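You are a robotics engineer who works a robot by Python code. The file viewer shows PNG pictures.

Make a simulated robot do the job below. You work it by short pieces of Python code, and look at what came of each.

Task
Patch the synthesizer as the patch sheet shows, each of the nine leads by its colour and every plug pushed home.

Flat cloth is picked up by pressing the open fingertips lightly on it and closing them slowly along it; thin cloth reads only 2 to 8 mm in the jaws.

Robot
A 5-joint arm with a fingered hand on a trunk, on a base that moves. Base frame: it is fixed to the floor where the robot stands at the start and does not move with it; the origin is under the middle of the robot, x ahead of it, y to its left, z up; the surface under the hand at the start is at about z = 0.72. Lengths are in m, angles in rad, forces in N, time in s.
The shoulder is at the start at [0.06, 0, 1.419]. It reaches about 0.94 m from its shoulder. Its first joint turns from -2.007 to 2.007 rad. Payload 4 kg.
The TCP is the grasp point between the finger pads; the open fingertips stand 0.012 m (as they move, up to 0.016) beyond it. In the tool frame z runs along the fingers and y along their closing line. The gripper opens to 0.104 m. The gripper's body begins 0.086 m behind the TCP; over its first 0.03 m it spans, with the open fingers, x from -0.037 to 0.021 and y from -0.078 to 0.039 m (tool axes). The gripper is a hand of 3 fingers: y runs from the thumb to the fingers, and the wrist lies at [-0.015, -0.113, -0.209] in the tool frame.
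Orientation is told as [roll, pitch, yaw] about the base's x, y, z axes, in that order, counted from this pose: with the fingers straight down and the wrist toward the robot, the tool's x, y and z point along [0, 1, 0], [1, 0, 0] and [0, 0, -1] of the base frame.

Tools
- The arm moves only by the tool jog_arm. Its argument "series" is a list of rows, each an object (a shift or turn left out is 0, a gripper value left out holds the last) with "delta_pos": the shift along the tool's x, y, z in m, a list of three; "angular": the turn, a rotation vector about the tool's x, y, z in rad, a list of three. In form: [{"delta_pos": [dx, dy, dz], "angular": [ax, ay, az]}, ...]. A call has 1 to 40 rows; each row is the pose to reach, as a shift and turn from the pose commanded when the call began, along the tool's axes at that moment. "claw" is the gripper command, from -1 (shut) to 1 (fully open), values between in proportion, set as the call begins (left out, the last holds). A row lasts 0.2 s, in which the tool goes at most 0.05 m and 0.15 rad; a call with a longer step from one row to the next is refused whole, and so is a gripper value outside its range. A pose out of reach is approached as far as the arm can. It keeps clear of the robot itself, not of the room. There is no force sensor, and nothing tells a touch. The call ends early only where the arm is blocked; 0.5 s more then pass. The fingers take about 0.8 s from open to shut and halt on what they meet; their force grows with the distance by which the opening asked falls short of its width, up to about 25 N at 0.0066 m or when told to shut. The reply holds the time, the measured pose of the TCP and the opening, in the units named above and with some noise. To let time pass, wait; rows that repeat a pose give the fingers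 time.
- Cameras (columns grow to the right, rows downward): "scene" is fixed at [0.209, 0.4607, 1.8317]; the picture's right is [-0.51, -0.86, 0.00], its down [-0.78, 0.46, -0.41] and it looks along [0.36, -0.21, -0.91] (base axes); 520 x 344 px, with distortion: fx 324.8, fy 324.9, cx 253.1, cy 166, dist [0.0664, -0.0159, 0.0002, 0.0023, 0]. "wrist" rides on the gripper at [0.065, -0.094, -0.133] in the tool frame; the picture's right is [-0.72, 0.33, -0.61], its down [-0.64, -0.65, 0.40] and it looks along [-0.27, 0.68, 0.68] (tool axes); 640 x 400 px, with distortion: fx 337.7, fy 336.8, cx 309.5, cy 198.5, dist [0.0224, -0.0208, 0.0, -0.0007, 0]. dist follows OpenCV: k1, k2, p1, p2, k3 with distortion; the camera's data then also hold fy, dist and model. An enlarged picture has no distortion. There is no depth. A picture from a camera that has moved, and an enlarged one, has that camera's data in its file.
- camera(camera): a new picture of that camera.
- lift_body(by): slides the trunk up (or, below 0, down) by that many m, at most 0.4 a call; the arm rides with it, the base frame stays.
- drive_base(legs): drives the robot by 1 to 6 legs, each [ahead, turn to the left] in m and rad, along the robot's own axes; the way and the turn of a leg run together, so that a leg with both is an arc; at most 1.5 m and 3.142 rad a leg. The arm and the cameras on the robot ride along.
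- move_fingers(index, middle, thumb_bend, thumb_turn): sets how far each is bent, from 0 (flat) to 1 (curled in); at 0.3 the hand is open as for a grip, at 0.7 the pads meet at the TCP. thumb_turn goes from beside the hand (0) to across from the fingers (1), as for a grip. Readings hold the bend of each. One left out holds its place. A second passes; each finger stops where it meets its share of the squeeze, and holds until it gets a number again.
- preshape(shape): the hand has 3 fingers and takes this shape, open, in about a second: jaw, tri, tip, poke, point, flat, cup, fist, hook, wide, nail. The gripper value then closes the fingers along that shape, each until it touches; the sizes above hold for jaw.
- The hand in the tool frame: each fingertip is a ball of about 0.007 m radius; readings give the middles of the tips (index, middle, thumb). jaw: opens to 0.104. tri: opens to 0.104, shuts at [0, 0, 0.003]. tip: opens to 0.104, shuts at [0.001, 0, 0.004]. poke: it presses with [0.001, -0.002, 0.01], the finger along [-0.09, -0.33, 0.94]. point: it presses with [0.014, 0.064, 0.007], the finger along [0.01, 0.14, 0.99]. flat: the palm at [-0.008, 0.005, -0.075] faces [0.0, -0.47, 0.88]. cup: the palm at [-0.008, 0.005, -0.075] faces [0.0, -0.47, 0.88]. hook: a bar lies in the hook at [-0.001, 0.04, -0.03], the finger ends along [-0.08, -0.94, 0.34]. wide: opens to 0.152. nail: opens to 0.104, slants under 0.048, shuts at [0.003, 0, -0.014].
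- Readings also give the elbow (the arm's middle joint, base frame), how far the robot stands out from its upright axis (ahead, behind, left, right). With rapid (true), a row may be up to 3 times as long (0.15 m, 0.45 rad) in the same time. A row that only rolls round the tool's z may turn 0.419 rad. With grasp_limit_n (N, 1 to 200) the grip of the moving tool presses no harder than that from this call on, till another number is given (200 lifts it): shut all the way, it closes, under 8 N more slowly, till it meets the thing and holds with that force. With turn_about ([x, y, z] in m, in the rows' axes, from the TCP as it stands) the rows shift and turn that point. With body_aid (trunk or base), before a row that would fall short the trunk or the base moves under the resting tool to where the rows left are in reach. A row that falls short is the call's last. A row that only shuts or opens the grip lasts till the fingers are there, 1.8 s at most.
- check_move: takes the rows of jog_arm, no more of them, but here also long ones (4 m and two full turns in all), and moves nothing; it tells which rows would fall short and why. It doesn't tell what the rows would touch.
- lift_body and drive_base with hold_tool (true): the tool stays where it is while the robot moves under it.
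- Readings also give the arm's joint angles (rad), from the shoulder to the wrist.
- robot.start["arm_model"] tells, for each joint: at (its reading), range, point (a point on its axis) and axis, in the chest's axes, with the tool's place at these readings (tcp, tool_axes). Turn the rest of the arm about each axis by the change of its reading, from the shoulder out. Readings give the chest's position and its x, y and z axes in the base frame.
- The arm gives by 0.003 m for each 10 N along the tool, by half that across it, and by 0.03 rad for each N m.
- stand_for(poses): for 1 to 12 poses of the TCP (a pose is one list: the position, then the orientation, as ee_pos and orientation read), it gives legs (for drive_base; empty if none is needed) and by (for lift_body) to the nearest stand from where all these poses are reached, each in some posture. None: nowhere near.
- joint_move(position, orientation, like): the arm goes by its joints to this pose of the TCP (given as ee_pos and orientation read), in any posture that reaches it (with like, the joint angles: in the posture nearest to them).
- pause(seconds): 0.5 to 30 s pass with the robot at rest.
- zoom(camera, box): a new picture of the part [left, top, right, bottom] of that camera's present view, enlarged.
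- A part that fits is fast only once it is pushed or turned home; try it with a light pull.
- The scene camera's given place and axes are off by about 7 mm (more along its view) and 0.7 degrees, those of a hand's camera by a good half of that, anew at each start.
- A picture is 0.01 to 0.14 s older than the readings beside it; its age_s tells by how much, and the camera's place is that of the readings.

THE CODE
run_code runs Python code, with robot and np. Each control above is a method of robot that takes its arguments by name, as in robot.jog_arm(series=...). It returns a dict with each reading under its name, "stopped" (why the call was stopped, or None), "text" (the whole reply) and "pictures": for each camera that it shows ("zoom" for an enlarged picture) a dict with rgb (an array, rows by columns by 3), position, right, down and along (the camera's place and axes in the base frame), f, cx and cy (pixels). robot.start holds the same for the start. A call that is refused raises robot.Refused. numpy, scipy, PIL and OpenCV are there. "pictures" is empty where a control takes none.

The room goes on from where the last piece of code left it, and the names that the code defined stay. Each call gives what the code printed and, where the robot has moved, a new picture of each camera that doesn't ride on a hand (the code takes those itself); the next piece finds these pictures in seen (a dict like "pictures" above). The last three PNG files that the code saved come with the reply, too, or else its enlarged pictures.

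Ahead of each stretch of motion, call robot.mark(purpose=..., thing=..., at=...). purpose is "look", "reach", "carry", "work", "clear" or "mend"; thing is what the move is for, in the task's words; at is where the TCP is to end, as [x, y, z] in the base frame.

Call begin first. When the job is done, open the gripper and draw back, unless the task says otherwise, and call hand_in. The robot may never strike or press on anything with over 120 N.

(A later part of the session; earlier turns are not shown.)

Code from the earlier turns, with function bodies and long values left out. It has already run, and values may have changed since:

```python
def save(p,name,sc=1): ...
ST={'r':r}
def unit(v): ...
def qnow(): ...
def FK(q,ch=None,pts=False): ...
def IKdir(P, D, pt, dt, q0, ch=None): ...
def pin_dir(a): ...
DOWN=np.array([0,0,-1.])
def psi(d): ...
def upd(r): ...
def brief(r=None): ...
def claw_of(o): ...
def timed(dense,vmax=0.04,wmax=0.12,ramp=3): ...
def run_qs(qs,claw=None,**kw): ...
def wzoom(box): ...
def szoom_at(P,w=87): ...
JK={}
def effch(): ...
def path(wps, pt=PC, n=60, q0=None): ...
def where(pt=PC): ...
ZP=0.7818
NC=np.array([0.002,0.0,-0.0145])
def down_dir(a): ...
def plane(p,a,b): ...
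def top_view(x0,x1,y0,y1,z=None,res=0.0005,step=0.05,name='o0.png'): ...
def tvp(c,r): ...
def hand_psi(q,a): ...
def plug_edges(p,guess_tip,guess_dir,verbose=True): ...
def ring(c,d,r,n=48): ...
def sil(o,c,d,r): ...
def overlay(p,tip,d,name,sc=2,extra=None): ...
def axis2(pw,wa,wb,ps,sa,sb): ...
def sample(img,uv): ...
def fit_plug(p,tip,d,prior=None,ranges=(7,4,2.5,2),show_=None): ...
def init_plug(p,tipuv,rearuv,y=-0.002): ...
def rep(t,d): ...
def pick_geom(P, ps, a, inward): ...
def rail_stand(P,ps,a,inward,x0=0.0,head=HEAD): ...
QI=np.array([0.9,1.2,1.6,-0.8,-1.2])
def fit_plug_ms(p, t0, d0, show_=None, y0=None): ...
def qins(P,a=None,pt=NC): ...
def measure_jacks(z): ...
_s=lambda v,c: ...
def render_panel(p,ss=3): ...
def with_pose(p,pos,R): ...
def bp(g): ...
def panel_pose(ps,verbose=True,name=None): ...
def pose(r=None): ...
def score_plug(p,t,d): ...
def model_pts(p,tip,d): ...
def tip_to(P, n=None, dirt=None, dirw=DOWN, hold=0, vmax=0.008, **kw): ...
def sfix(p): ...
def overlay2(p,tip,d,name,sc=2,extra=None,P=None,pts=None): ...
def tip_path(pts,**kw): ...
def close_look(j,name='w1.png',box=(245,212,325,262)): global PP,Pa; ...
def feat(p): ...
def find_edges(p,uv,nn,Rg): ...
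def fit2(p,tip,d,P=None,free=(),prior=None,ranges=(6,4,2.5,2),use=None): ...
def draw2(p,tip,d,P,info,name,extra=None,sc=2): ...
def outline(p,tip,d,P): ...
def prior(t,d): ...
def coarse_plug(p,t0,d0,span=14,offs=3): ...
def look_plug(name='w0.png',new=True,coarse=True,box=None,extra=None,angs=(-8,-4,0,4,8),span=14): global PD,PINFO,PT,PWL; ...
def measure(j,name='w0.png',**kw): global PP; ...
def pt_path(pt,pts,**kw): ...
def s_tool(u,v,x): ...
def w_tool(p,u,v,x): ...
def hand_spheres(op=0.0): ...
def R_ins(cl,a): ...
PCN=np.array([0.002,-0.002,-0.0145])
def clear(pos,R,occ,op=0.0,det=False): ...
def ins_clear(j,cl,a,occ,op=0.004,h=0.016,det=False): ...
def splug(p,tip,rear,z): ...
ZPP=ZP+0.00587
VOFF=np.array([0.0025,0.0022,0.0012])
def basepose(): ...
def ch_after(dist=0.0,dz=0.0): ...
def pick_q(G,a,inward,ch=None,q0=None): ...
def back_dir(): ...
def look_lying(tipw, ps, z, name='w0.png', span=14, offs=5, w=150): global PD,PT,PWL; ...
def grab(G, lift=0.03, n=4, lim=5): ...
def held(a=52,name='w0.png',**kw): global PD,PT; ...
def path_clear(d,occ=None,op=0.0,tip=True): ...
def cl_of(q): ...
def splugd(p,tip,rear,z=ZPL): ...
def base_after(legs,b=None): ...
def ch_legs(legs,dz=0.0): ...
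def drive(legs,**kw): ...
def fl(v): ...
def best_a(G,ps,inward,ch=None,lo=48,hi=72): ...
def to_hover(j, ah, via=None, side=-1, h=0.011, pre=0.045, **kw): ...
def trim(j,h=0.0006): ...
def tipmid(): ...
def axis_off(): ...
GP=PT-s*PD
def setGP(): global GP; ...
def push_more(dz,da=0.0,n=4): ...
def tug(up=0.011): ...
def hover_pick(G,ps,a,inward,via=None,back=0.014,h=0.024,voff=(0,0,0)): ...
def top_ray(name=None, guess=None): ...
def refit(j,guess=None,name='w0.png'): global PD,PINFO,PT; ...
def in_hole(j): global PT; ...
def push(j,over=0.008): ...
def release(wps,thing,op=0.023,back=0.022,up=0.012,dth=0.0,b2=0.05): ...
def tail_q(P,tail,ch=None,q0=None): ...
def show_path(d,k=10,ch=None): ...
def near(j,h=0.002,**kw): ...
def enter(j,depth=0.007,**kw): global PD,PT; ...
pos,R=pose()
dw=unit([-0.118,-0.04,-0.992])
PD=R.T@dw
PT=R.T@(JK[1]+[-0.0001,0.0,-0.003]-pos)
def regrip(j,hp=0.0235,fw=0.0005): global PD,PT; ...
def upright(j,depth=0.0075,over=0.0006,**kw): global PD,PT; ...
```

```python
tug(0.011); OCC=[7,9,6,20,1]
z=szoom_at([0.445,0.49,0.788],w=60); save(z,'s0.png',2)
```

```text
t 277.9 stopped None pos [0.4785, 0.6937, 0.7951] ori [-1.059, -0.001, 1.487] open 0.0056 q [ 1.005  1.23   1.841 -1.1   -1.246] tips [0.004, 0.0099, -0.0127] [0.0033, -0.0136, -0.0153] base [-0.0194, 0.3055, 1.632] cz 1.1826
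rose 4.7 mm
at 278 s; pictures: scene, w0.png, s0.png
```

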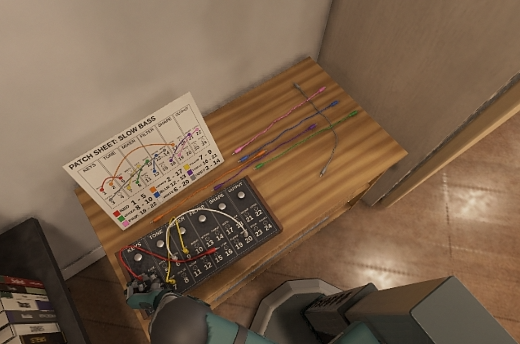

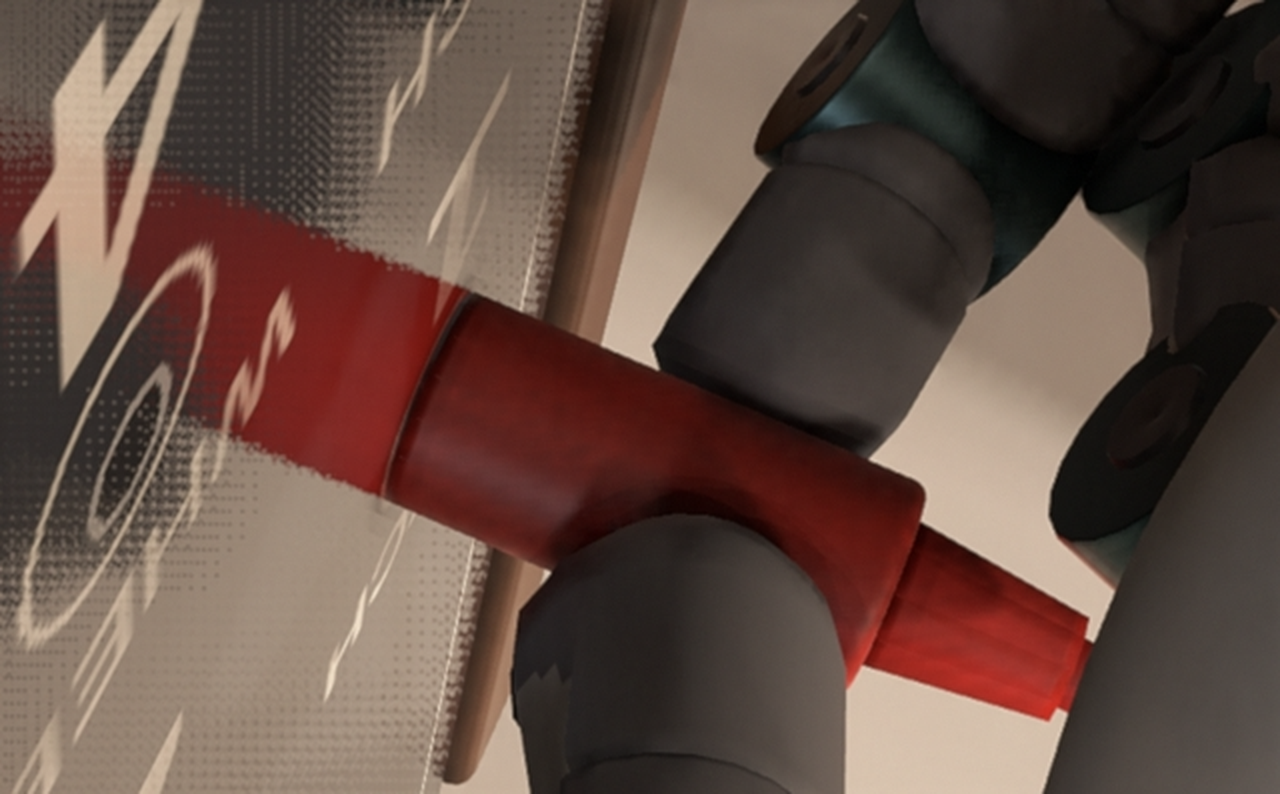

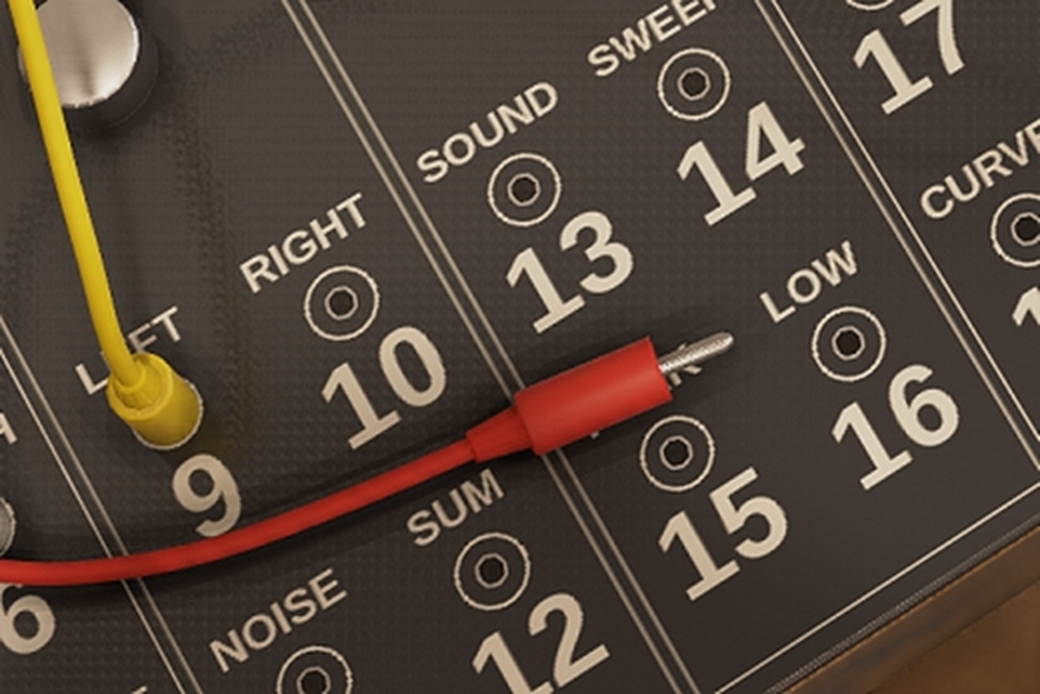

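```python
RT,RPS=splug(z,(733,339),(524,423),ZPP); RG=RT-0.031*psi(RPS)
def fmt(o): return {k:round(float(v)*1e3,1) for k,v in o.items() if v<0.02}
for dist in (-0.06,0,0.04,0.08,0.12):
    ch=ch_legs([[dist,0]])
    for a in (52,58):
        q,e,ps=pick_q(RG,a,True,ch); p,R=FK(q,ch); print(dist,a,np.round(q,2),'%.4f psi %.1f'%(e,ps),fmt(clear(p,R,OCC,0.006,True)))
    for a in (50,56):
        q,e=IKdir(JK[5]+[0,0,0.013],DOWN,PCN,pin_dir(a),QI,ch); p,R=FK(q,ch); print('    ins',a,'cl %.1f'%np.degrees(np.arctan2(R[1,1],R[0,1])),fmt(clear(p,R,OCC,0.004,True)))
```

```text
tip [0.4292 0.4522 0.7877] psi -99.0 len 0.0397
-0.06 52 [ 1.19  1.82  0.21  1.97 -2.23] 0.0199 psi -103.9 {'panel': -0.3}
-0.06 58 [ 1.19  1.68  0.49  1.8  -2.34] 0.0000 psi -100.0 {'panel': -1.9}
    ins 50 cl 80.1 {7: 12.5, 6: -0.9, 1: 16.9, 'panel': 4.3}
    ins 56 cl 82.5 {7: 9.6, 6: -2.0, 1: 18.4, 'panel': 4.3}
0 52 [ 1.31  1.71  0.46  1.86 -2.23] 0.0000 psi -110.9 {'panel': -1.7}
0 58 [ 1.31  1.57  0.7   1.69 -2.34] 0.0000 psi -106.8 {'panel': -1.9}
    ins 50 cl 74.8 {7: 9.6, 6: 2.1, 1: 14.8, 'panel': 4.3}
    ins 56 cl 77.2 {7: 6.4, 6: 1.2, 1: 15.7, 'panel': 4.3}
0.04 52 [ 1.4   1.66  0.57  1.81 -2.23] 0.0000 psi -115.6 {'panel': -1.7}
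0.04 58 [ 1.4   1.54  0.77  1.66 -2.34] 0.0000 psi -111.6 {'panel': -1.9}
    ins 50 cl 70.9 {7: 7.6, 6: 4.1, 1: 13.8, 'panel': 4.3}
    ins 56 cl 73.4 {7: 4.2, 6: 3.1, 1: 14.3, 'panel': 4.3}
0.08 52 [ 1.48  1.64  0.61  1.79 -2.23] 0.0000 psi -120.5 {'panel': -1.7}
0.08 58 [ 1.48  1.53  0.79  1.64 -2.34] 0.0000 psi -116.5 {'panel': -1.9}
    ins 50 cl 66.9 {7: 5.5, 6: 6.2, 1: 12.8, 'panel': 4.3}
    ins 56 cl 69.4 {7: 2.1, 6: 5.2, 1: 13.2, 'panel': 4.3}
0.12 52 [ 1.57  1.64  0.6   1.79 -2.23] 0.0000 psi -125.4 {'panel': -1.7}
0.12 58 [ 1.57  1.53  0.79  1.65 -2.34] 0.0000 psi -121.4 {'panel': -1.9}
    ins 50 cl 62.7 {7: 3.4, 6: 8.3, 1: 11.9, 'panel': 4.3}
    ins 56 cl 65.2 {7: -0.1, 6: 7.4, 1: 11.7, 'panel': 4.3}
at 278 s; pictures: none, as the robot has not moved
```

```python
BOX=(238,206,372,290)
release([(np.array([0.40,0.59,0.935]),2.9,-1.65)],'red plug in jack 1',op=0.024)
robot.mark(purpose='reach',thing='second red plug',at=fl(RG))
hover_pick(RG,RPS,57,True)
PP=[wzoom([120,230,390,399]),wzoom([330,240,586,400])]; pos,R=panel_pose(PP)
T2,P2,c,dd=look_lying(RT,RPS,ZPP); print(RT,T2)
```

```text
least clearance (np.float64(0.0062), 1, 0) lowest tip 0.0032
t 281.7 stopped None pos [0.4091, 0.5839, 0.9247] ori [-0.301, 0.643, 2.017] open 0.0245 q [ 1.086  0.609  1.986  0.305 -1.653] tips [0.0018, 0.0202, -0.0137] [0.0028, -0.0208, -0.0148] base [-0.0194, 0.3055, 1.632] cz 1.1827
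least clearance (np.float64(0.0222), 'panel', 59) lowest tip 0.0319
hand psi -106.0
t 284.8 stopped None pos [0.4356, 0.4922, 0.7993] ori [0.578, 0.001, 2.863] open 0.0245 q [ 1.283  1.545  0.686  1.751 -2.314] tips [0.0018, 0.0202, -0.0137] [0.0028, -0.0208, -0.0148] base [-0.0194, 0.3055, 1.632] cz 1.1828
panel: n 411 in 406 med 0.17 dx [ 0.1  0.6 -0.1  1.4 -1.3  0.9] sd [0.01 0.01 0.02 0.34 0.45 0.15]
tip [ 0.0269 -0.0043  0.0332] a 54.6 yaw -6.2 tau -12.3 rb 6.03 [42, 17, 12, 0, 4, 8, 3, 0] alts [(68, -12.5, -0.1), (67, -12.7, -0.2), (67, -12.6, -0.1), (67, -12.6, -0.0), (67, -12.7, -0.1)]
free fit: centre [0.4333 0.4787 0.7878] psi -99.8 pitch -2.2 | on plane [0.4332 0.4787 0.7877] psi -98.4
[0.42919486 0.45222874 0.78767   ] [0.42922336 0.45201361 0.78767   ]
at 285 s; pictures: scene, w0.png
```

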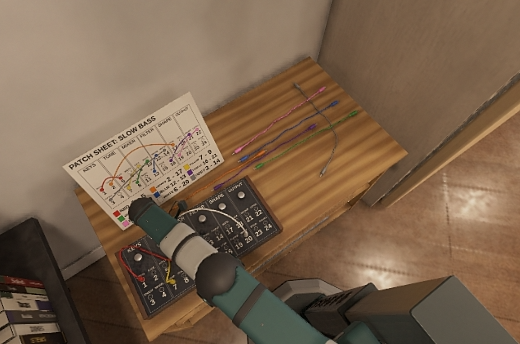

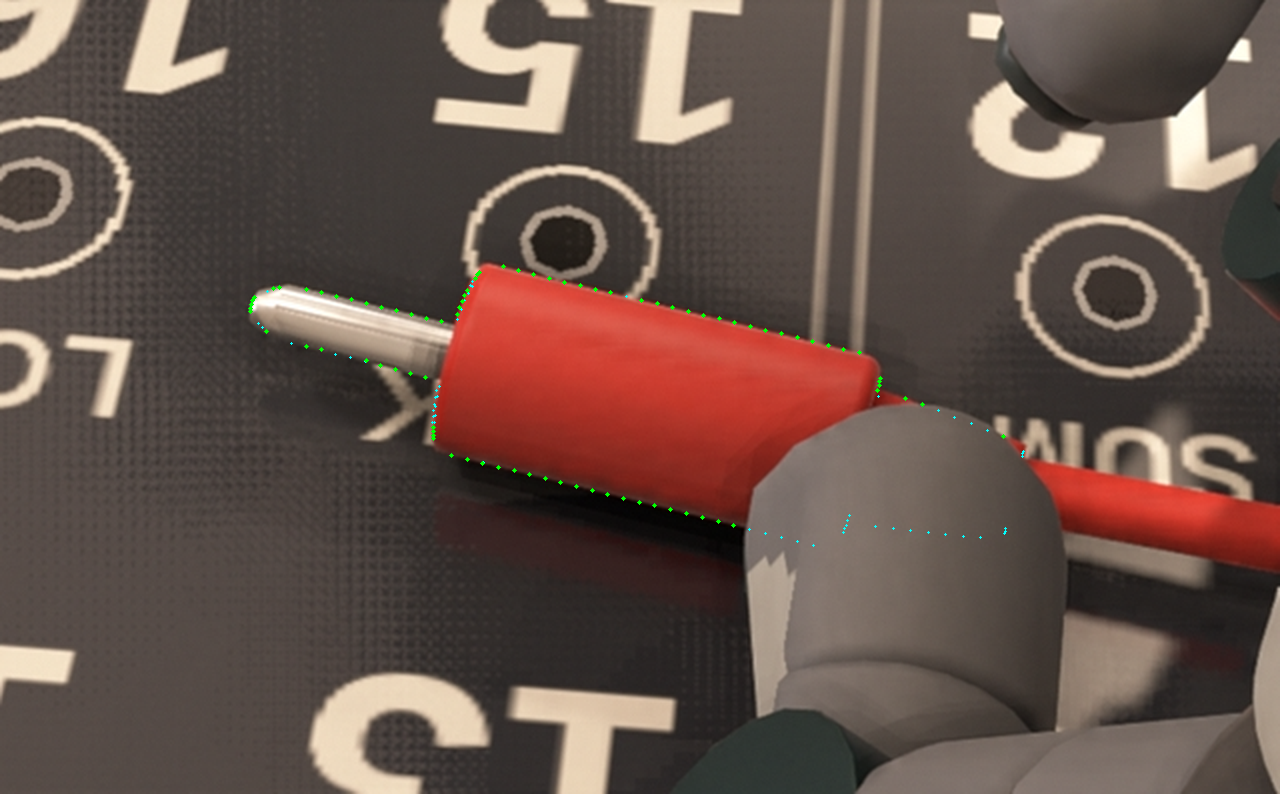

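```python
def grab(G,lift=0.03,lim=5,lim2=12,pts_up=None):
    p0=where(NC); G=np.array(G,float)
    pts=[p0+(G-p0)*np.array([min(1,s*1.5),min(1,s*1.5),s]) for s in (0.3,0.62,0.87,1.0)]
    pt_path(NC,pts)
    if ST['r']['stopped']: return
    print('down at',np.round(where(NC),4))
    upd(robot.jog_arm(series=[{'delta_pos':[0,0,0]}],claw=-1,grasp_limit_n=lim)); brief()
    p1=where(NC); pre=[0,0] if ST['r']['opening']>0.009 else []
    pt_path(NC,[p1+[0,0,h] for h in np.array(pre+[0.1,0.35,0.7,1.0])*lift],grasp_limit_n=lim2)
grab(RT-0.0315*psi(RPS)+[0,0,0.0001],lift=0.03)
held(a=58); print(axis_off())
```

```text
t 286.0 stopped None pos [0.4321, 0.4768, 0.7761] ori [0.58, 0.0, 2.837] open 0.0246 q [ 1.311  1.585  0.682  1.714 -2.314] tips [0.0018, 0.0202, -0.0137] [0.0017, -0.0198, -0.015] base [-0.0194, 0.3055, 1.632] cz 1.1828
down at [0.434  0.4828 0.7893]
t 287.1 stopped None pos [0.4323, 0.4764, 0.7756] ori [0.577, 0.001, 2.836] open 0.0092 q [ 1.312  1.587  0.681  1.714 -2.316] tips [0.0026, 0.0098, -0.013] [0.0019, -0.0144, -0.0146] base [-0.0194, 0.3055, 1.632] cz 1.1828
t 288.9 stopped None pos [0.4325, 0.4757, 0.8041] ori [0.577, 0.001, 2.836] open 0.0064 q [ 1.312  1.489  0.791  1.7   -2.316] tips [0.0045, 0.0091, -0.0133] [0.0018, -0.0136, -0.0143] base [-0.0194, 0.3055, 1.632] cz 1.1827
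tip [ 0.0287 -0.0047  0.0003] a 61.6 yaw -6.7 tau -1.8 rb 5.93 [26, 12, 18, 0, 9, 9, 11, 0] alts [(55, -1.7, -0.0), (55, -1.7, -0.0), (55, -1.6, -0.0), (55, -1.6, -0.0), (36, -12.7, 6.7)]
pinch to tip 30.7 mm, axis off the pinch [-0.1  0.9  0.3]
(np.float64(0.029320229165218648), array([-2.42030332e-05,  9.74117470e-04,  2.85814309e-04]))
at 289 s; pictures: scene, w0.png
```

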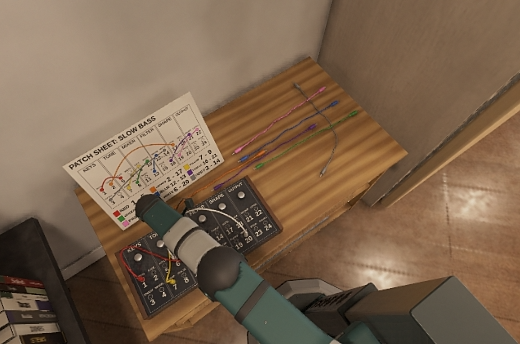

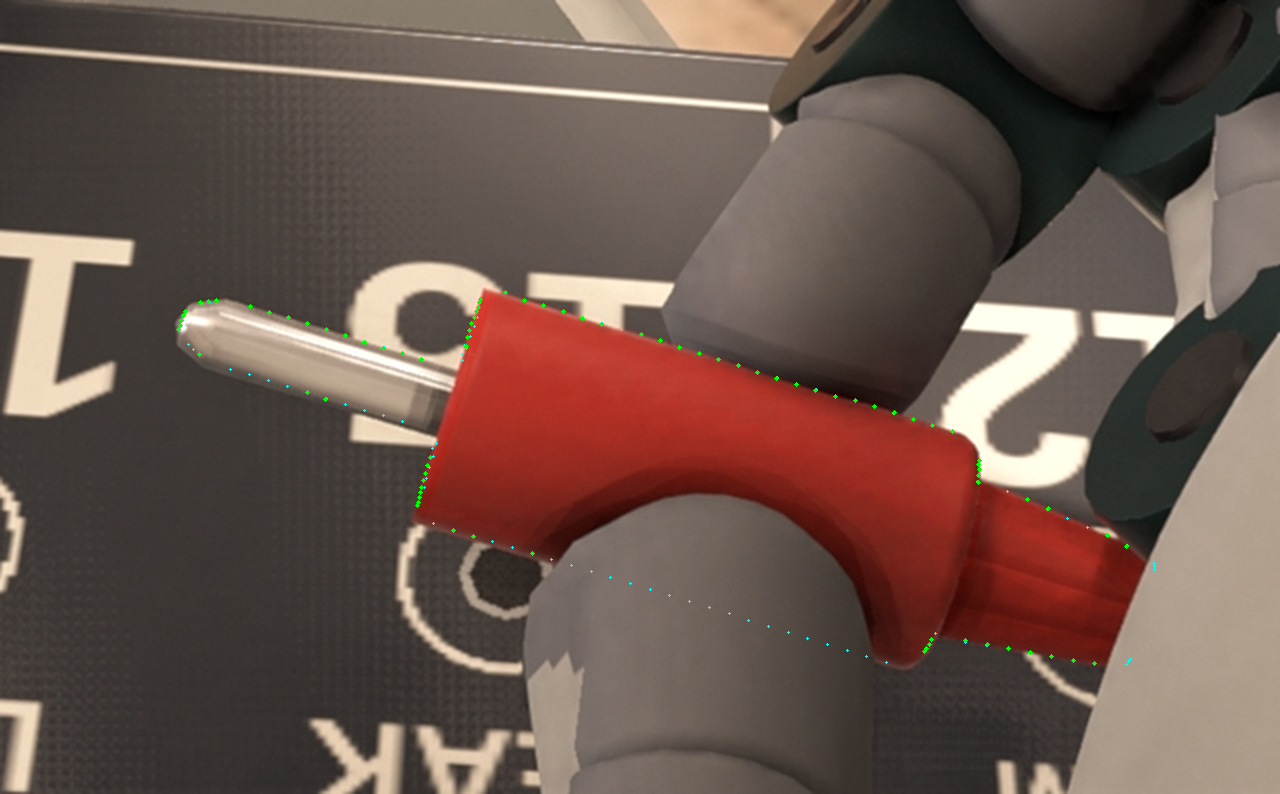

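```python
robot.mark(purpose='carry',thing='second red plug to jack 5',at=fl(JK[5]+[0.014,0,0.03]))
p0=where(NC); q0=qnow()
d=path([(p0+[-0.005,0.015,0.055],q0[1:4].sum()-0.3,q0[4]+0.17),(np.array([0.445,0.55,0.925]),2.6,-1.55)],pt=NC); path_clear(d); show_path(d,15)
run_qs(timed(d)); drive([[0.05,0.0]])
s1=szoom_at([0.47,0.62,0.82],w=120); save(s1,'s1.png',2)
```

```text
least clearance (np.float64(0.0278), 'panel', 0) lowest tip 0.0545
[0.434 0.482 0.817] tail [ 0.19  0.98 -0.08] [ 1.31  1.49  0.79  1.7  -2.32] th 3.98
[0.429 0.496 0.872] tail [ 0.29  0.96 -0.01] [ 1.28  1.11  1.3   1.28 -2.15] th 3.68
[0.431 0.513 0.899] tail [0.4  0.9  0.17] [ 1.25  0.86  1.62  0.86 -1.96] th 3.35
[0.436 0.531 0.918] tail [0.45 0.78 0.43] [ 1.22  0.69  1.9   0.4  -1.76] th 2.98
[0.445 0.55  0.925] tail [0.39 0.58 0.72] [ 1.2   0.62  2.11 -0.13 -1.55] th 2.60
t 292.3 stopped None pos [0.4544, 0.5471, 0.9142] ori [-0.642, 0.53, 1.617] open 0.0068 q [ 1.199  0.628  2.108 -0.138 -1.548] tips [0.0039, 0.0094, -0.0141] [0.0022, -0.0125, -0.0148] base [-0.0194, 0.3055, 1.632] cz 1.1827
t 293.7 stopped None pos [0.4529, 0.5951, 0.9145] ori [-0.642, 0.53, 1.617] open 0.0068 q [ 1.199  0.628  2.108 -0.138 -1.548] tips [0.0039, 0.0094, -0.0141] [0.0022, -0.0125, -0.0148] base [-0.0254, 0.3508, 1.632] cz 1.1828
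at 294 s; pictures: scene, s1.png
```

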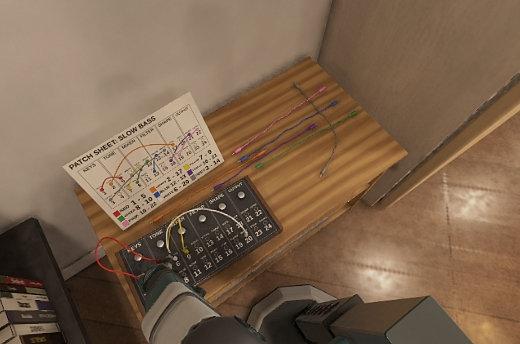

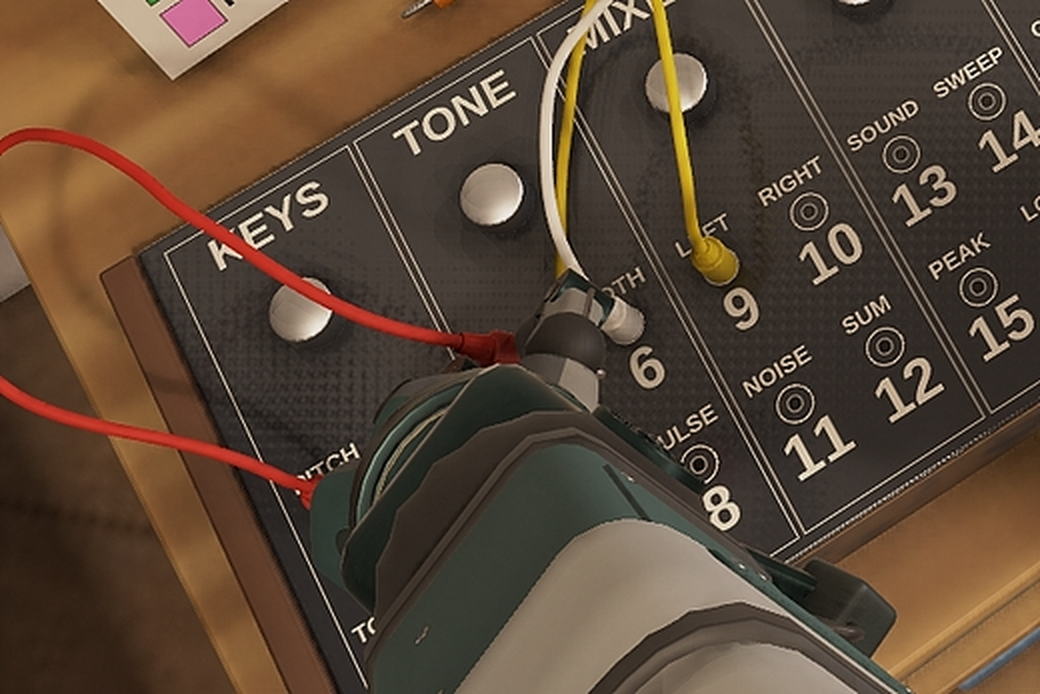

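```python
e=to_hover(5,54,side=0.5,pre=0.05); print(axis_off())
s1=szoom_at([0.47,0.62,0.82],w=70); save(s1,'s1.png',2)
```

```text
least clearance (np.float64(0.0094), 6, 59) lowest tip 0.0110
cl 72.1
t 296.8 stopped None pos [0.4833, 0.6221, 0.8177] ori [-0.941, 0.0, 1.257] open 0.0067 q [ 1.196  1.086  2.051 -1.075 -1.157] tips [0.0036, 0.0081, -0.0143] [0.0036, -0.0125, -0.0158] base [-0.0254, 0.3507, 1.632] cz 1.1832
panel: n 320 in 317 med 0.16 dx [ 2.6  1.2  1.1 -2.6  2.7 -3. ] sd [0.02 0.01 0.02 0.2  0.22 0.21]
tip [ 0.0299 -0.0047 -0.0026] a 66.4 yaw -6.1 tau 2.8 rb 5.92 [29, 12, 20, 10, 9, 6, 14, 1] alts [(70, 2.5, -0.0), (69, 2.2, -0.0), (64, -2.1, 2.0), (64, -2.1, 2.1), (64, -2.1, 2.1)]
tip - jack [-4.26  4.02 14.76] axis [-0.24  -0.035 -0.97 ] tilt 14.0
(np.float64(0.029193344447372666), array([-0.00028521,  0.00055801,  0.00080105]))
at 297 s; pictures: scene, w0.png, s1.png
```

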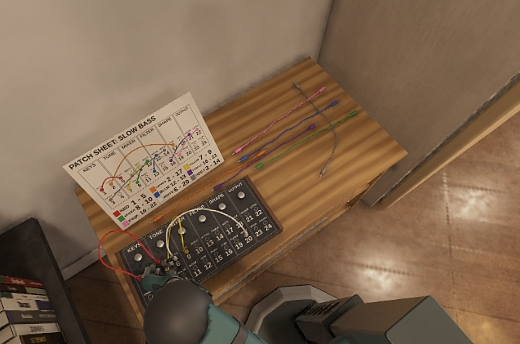

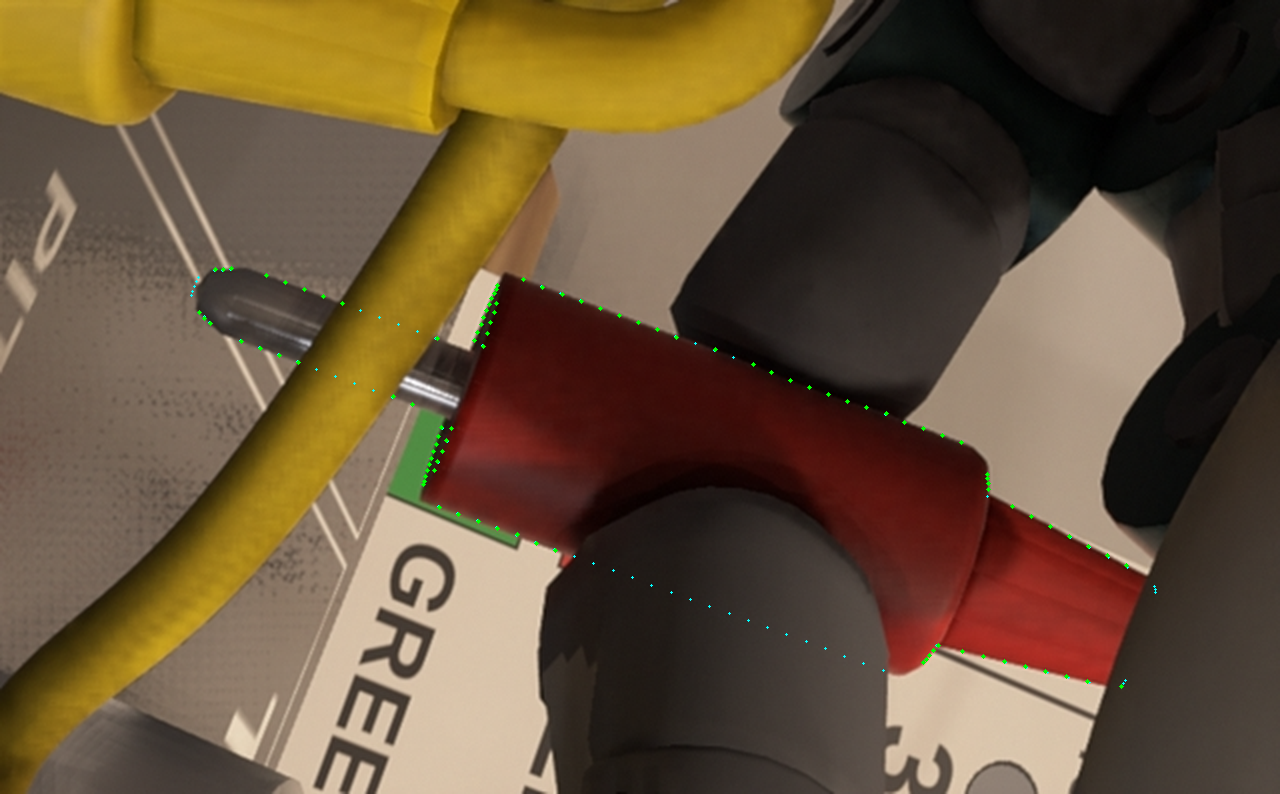

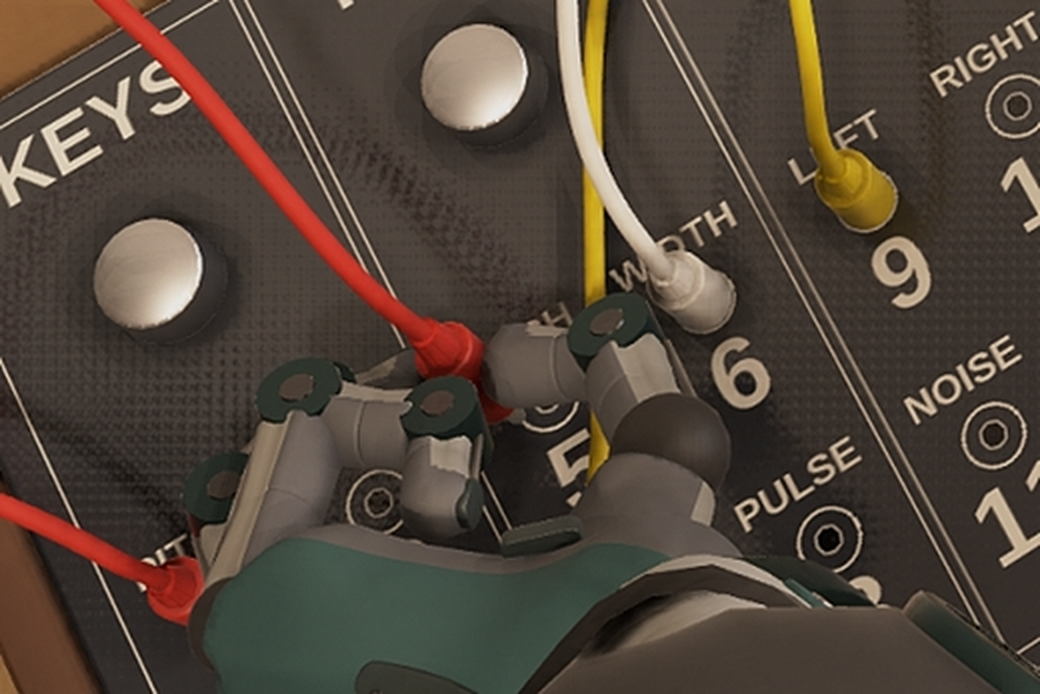

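```python
def entry_clear(j,h=-0.003):
    pos,R=pose(); dlt=JK[j]+[0,0,h]-where(PT); print('at entry',fmt(clear(pos+dlt,R,OCC,0,True)))
    s,_=axis_off(); g=PT-s*PD; dlt=JK[j]+[0,0,s-0.017]-where(g); print('seated',fmt(clear(pos+dlt,R,OCC,0,True)))
entry_clear(5)
e=near(5,0.002)
```

```text
at entry {7: 16.5, 6: 0.6, 1: 16.9, 'panel': 17.8}
seated {7: 5.1, 6: 4.0, 1: 16.6, 'panel': 4.7}
t 297.8 stopped None pos [0.4888, 0.6181, 0.8031] ori [-0.94, 0.002, 1.247] open 0.0068 q [ 1.204  1.129  2.014 -1.08  -1.157] tips [0.0036, 0.0081, -0.0143] [0.0036, -0.0125, -0.0158] base [-0.0254, 0.3507, 1.632] cz 1.1831
panel: n 263 in 258 med 0.14 dx [ 3.1  1.   1.  -1.1  1.8 -2.2] sd [0.02 0.02 0.02 0.19 0.23 0.24]
tip [ 0.03   -0.0048 -0.0027] a 66.6 yaw -6.2 tau 2.1 rb 5.92 [23, 20, 20, 10, 10, 6, 14, 0] alts [(70, 2.7, 0.1), (69, 2.5, 0.1), (60, -2.1, 2.0), (59, -0.5, 0.6), (59, -0.4, 0.6)]
tip - jack [0.44 0.36 0.69] axis [-0.244 -0.033 -0.969] tilt 14.2
(np.float64(0.029189502978478846), array([-0.00028611,  0.00056491,  0.00081539]))
at 298 s; pictures: scene, w0.png
```

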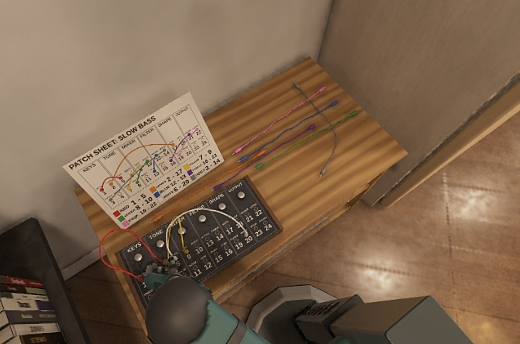

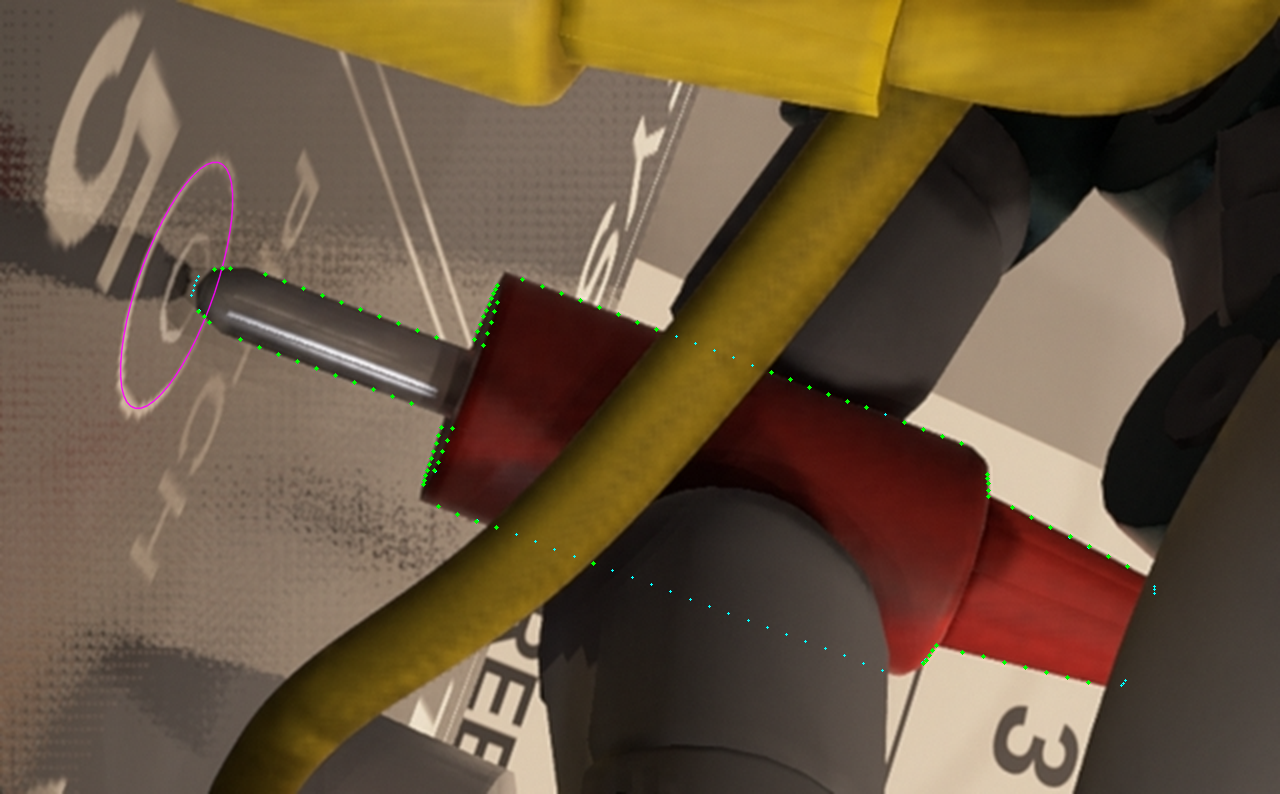

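```python
def enter(j,depth=0.0048,over=0.0005,**kw):
    global PT,PD
    s=setGP(); p0=where(PT); g0=where(GP); off=g0-p0; al=np.degrees(np.arctan2(np.hypot(*off[:2]),off[2])); u=np.r_[unit(off[:2]),0]
    dep=lambda a: float(np.interp(a,[0,5,10,15,25,45],[depth,0.0037,0.0031,0.0029,0.0025,0.002]))
    at=lambda a,dp: JK[j]+(s-dp)*(u*np.sin(np.radians(a))+np.array([0,0,np.cos(np.radians(a))]))
    pts=([at(al,-0.0003)] if p0[2]-ZP>0.001 else [])+[at(al,min(dep(al),0.003))]
    n=max(1,int(np.ceil(al/5)))
    pts+=[at(a,dep(a)) for a in np.linspace(al,0,n+1)[1:]]
    if al>6: pts[-1]=pts[-1]-u*over
    pt_path(GP,pts,**kw)
    R=pose()[1]; PD=R.T@DOWN; PT=GP+s*PD
    e=measure(j,angs=(-8,-4,0,4,8),span=20); print('pinch-jack',np.round((where(GP)-JK[j])*1e3,1),axis_off()); return e
robot.mark(purpose='work',thing='second red plug into jack 5',at=fl(pose()[0]-[0.007,0,0.016]))
e=enter(5)
```

```text
t 299.1 stopped None pos [0.4811, 0.6165, 0.8004] ori [-0.939, -0.001, 1.249] open 0.0069 q [ 1.203  1.14   2.028 -1.105 -1.155] tips [0.0036, 0.0081, -0.0143] [0.0036, -0.0125, -0.0158] base [-0.0254, 0.3507, 1.632] cz 1.1832
panel: n 196 in 174 med 0.28 dx [ 3.   1.2  1.1 -6.9 -0.8 -1.3] sd [0.04 0.03 0.02 0.27 0.33 0.39]
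tip [ 0.0274 -0.0023  0.0017] a 57.9 yaw -2.0 tau -7.2 rb 5.93 [25, 20, 20, 0, 10, 1, 14, 0] alts [(66, -7.0, -0.2), (65, -8.1, 0.2), (65, -6.9, -0.2), (60, -10.8, 2.3), (48, -14.6, 5.2)]
tip - jack [-0.92 -0.32 -3.79] axis [-0.077 -0.014 -0.997] tilt 4.5
pinch-jack [ 0.6  0.  25.1] (np.float64(0.02906260045169425), array([-0.00076045,  0.00087001,  0.00126804]))
at 300 s; pictures: scene, w0.png
```

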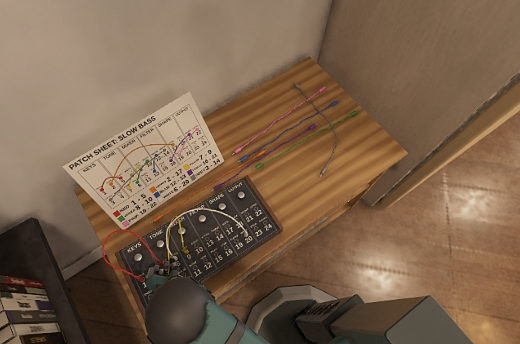

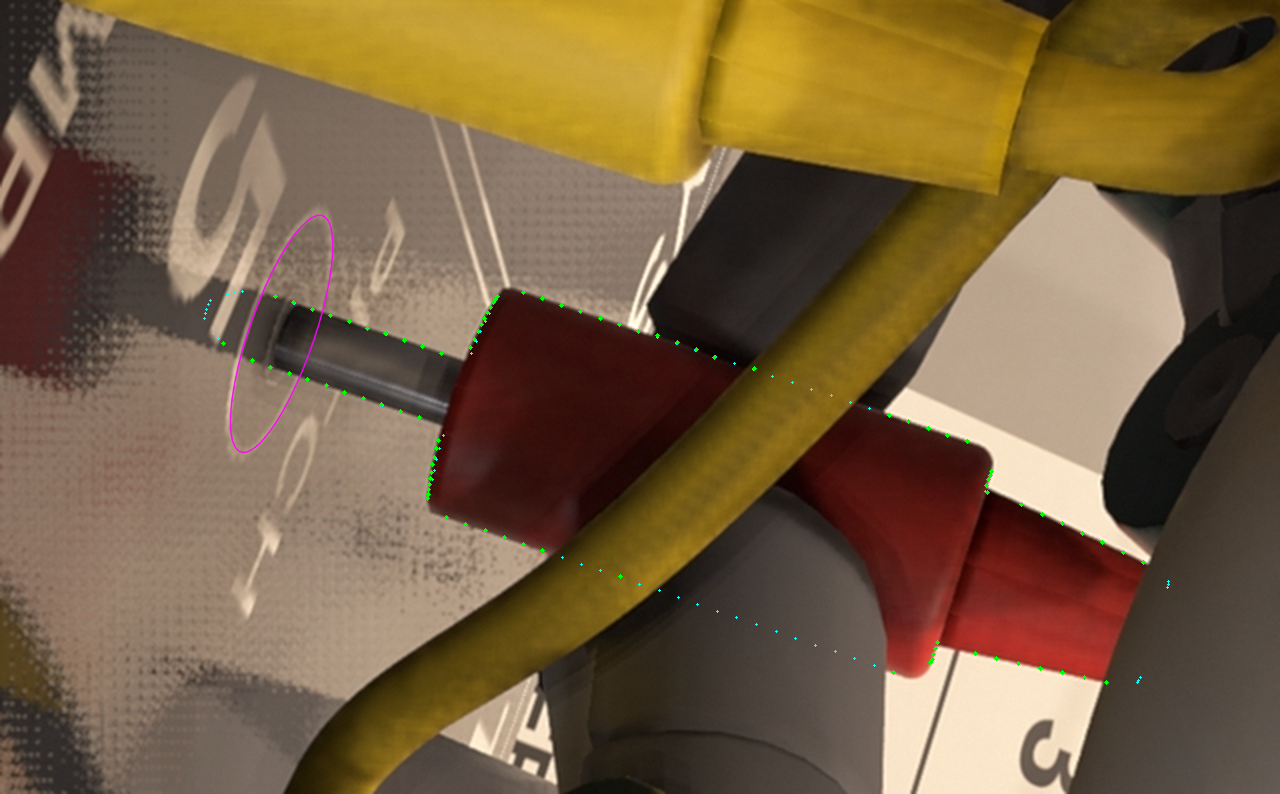

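```python
push(5,over=0.007)
```

```text
fit off by [-0.8 -0.3] (np.float64(0.028997968553008558), array([-0.00109093,  0.00139432,  0.00182868]))
t 301.3 stopped None pos [0.4801, 0.6179, 0.788] ori [-0.941, -0.006, 1.25] open 0.0049 q [ 1.201  1.178  2.002 -1.122 -1.154] tips [0.0034, 0.0099, -0.0131] [0.0005, -0.0112, -0.0155] base [-0.0254, 0.3507, 1.632] cz 1.1832
pinch height 12.7 give 4.7
at 301 s; pictures: scene, w0.png
```

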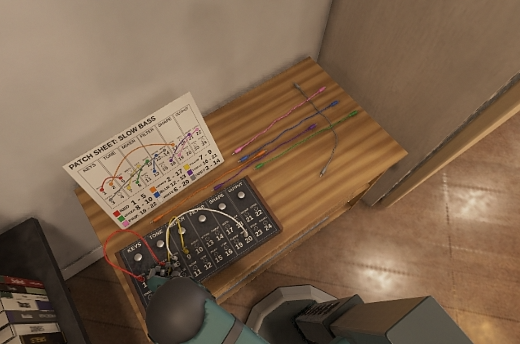

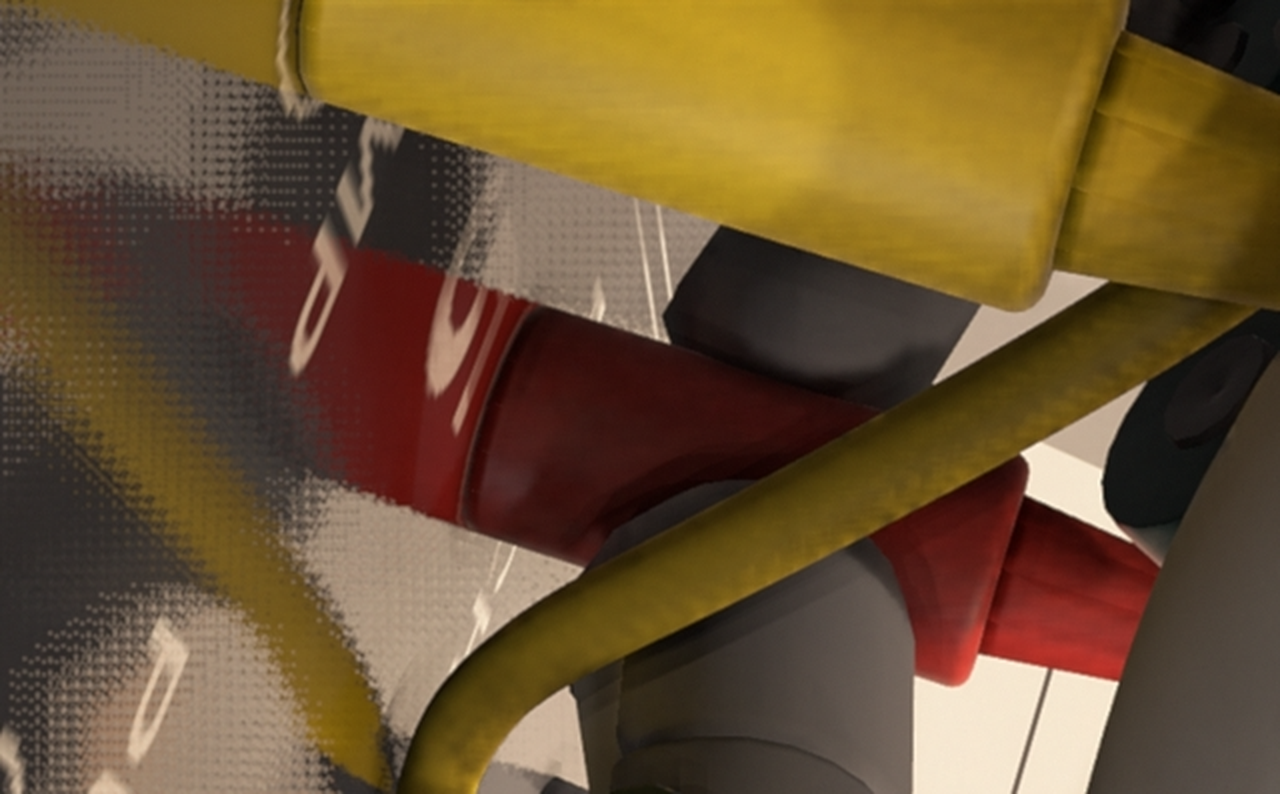

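```python
tug(0.010); OCC=[7,9,6,20,1,5]
z=szoom_at([0.618,0.18,0.727],w=50); save(z,'s0.png',2)
```

```text
t 302.6 stopped None pos [0.4798, 0.6172, 0.7908] ori [-0.936, 0.001, 1.249] open 0.0047 q [ 1.201  1.164  2.014 -1.115 -1.155] tips [0.003, 0.0106, -0.0124] [0.0028, -0.0118, -0.014] base [-0.0254, 0.3507, 1.632] cz 1.1838
rose 2.9 mm
at 303 s; pictures: scene, w0.png, s0.png
```

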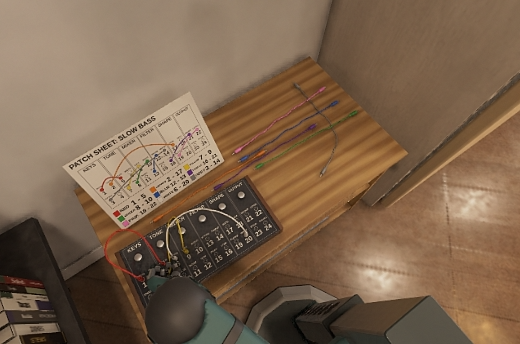

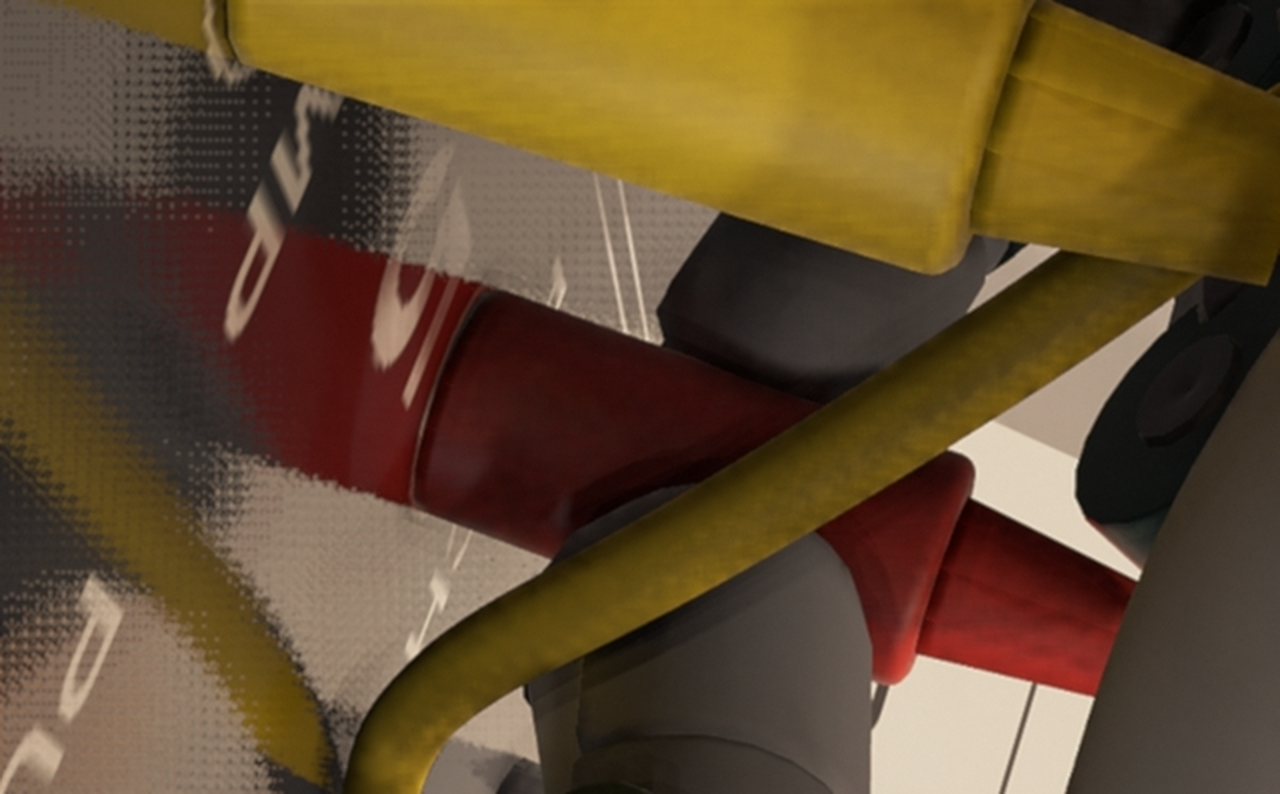

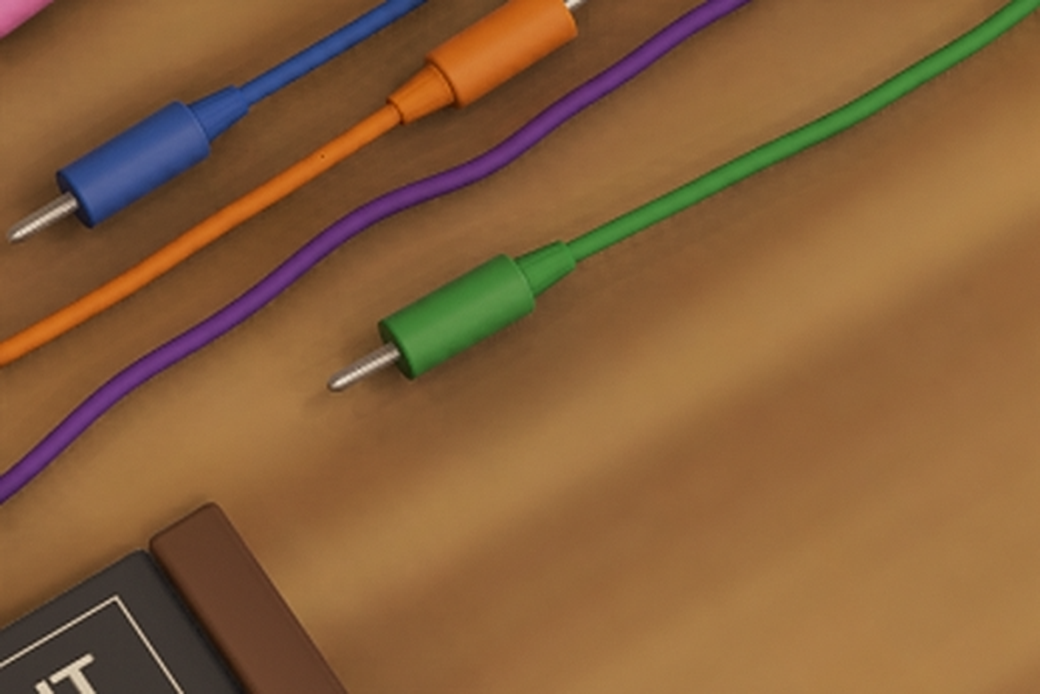

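```python
def hand_spheres(op=0.0):
    # op: gripper opening (0 = shut on a plug)
    h=op*500+7; ei=max(0,h-9) if op else 0; et=max(0,h-13) if op else 0; m=min(1,ei/10)
    ch=[[(3,9+ei,-13,7),(4,24+ei*0.9,-18,6.7),(6,38+0.45*ei,-37,7.8),(6,34,-78,9.5)],
        [(2.4,-13-et,-15,7),(2,-35-et,-23,8.2),(2,-47-0.55*et,-56,11),(2,-25,-95,15)],
        [(-9,-2-2*m,-58+11*m,7),(-10,-4+6*m,-44+8*m,7),(-11,23+5*m,-31,7.5),(-12,33,-80,9.5)],
        [(0,25,-92,16),(0,-25,-108,20),(-8,-60,-130,30),(-15,-113,-209,40)]]
    S=[]
    for c in ch:
        c=np.array(c,float)
        for a,b in zip(c[:-1],c[1:]):
            n=max(2,int(np.linalg.norm((b-a)[:3])/3)); S+=[a+(b-a)*t for t in np.linspace(0,1,n)]
    S.append([67,-100,-140,22]); S.append([45,-102,-152,18])
    return np.array(S)*1e-3
def release(wps,thing,op=0.018,back=0.022,up=0.012,dth=0.0,b2=0.05,side=0.0,dry=False):
    q0=qnow(); th0,ro0=q0[1:4].sum(),q0[4]; p0=where(NC); b=back_dir(); sd=pose()[1][:,1]*side
    d=path([(p0+b*back+sd+[0,0,up],th0+dth,ro0+dth*0.6),(p0+b*b2+sd+[0,0,0.06],th0+0.2+2.5*dth,ro0-0.03+1.5*dth)]+wps,pt=NC,n=90)
    ch=effch(); o=[clear(FK(q,ch)[0]+VOFF,FK(q,ch)[1],OCC,op,True) for q in d]; print('least room',fmt({k:min(x[k] for x in o) for k in o[0]}))
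    if dry: return
    robot.mark(purpose='clear',thing=thing,at=fl(FK(d[-1],effch())[0]))
    return run_qs(np.vstack([q0,timed(d)]),claw=claw_of(op),grasp_limit_n=8)
def hover_pick(G,ps,a,inward,via=None,back=0.014,h=0.024,op=0.023):
    q,e,p_=pick_q(np.array(G)-back*psi(ps)+[0,0,h],a,inward); assert e<2e-3,(e,q)
    th,ro=q[1:4].sum(),q[4]; sg=-1 if inward else 1
    d=path((via or [])+[(np.array(G)-(back+0.008)*psi(ps)+[0,0,h+0.04],th+0.1*sg,ro-0.03*sg),q],pt=NC); path_clear(d,op=op); print('hand psi %.1f'%p_)
    return run_qs(timed(d),claw=claw_of(op),grasp_limit_n=8)
GT,GPS=splugd(z,(328,388),(520,282)); GG=GT-0.0315*psi(GPS)
for a in (54,57,60): q,e,ps=pick_q(GG,a,False,ch_legs([[-0.615,0]])); print(a,np.round(q,2),'%.4f psi %.1f'%(e,ps))
for bk,up in ((0.022,0.012),(0.016,0.018),(0.012,0.024)): release([(np.array([0.40,0.50,0.96]),np.pi,-0.7)],'',back=bk,up=up,b2=0.035,dry=True)
```

```text
tip [0.627 0.211 0.727] psi 90.1 len 0.0400
54 [ 1.12  1.53  1.08 -0.33  0.88] 0.0000 psi 81.2
57 [ 1.12  1.52  1.06 -0.28  0.82] 0.0000 psi 83.3
60 [ 1.12  1.52  1.05 -0.23  0.76] 0.0000 psi 85.7
least room {7: 7.5, 6: 5.3, 1: 11.7, 5: -0.1, 'panel': 8.5}
least room {7: 7.5, 6: 5.3, 1: 11.8, 5: -0.1, 'panel': 8.5}
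least room {7: 7.5, 6: 5.3, 1: 11.8, 5: -0.1, 'panel': 8.5}
at 303 s; pictures: none, as the robot has not moved
```

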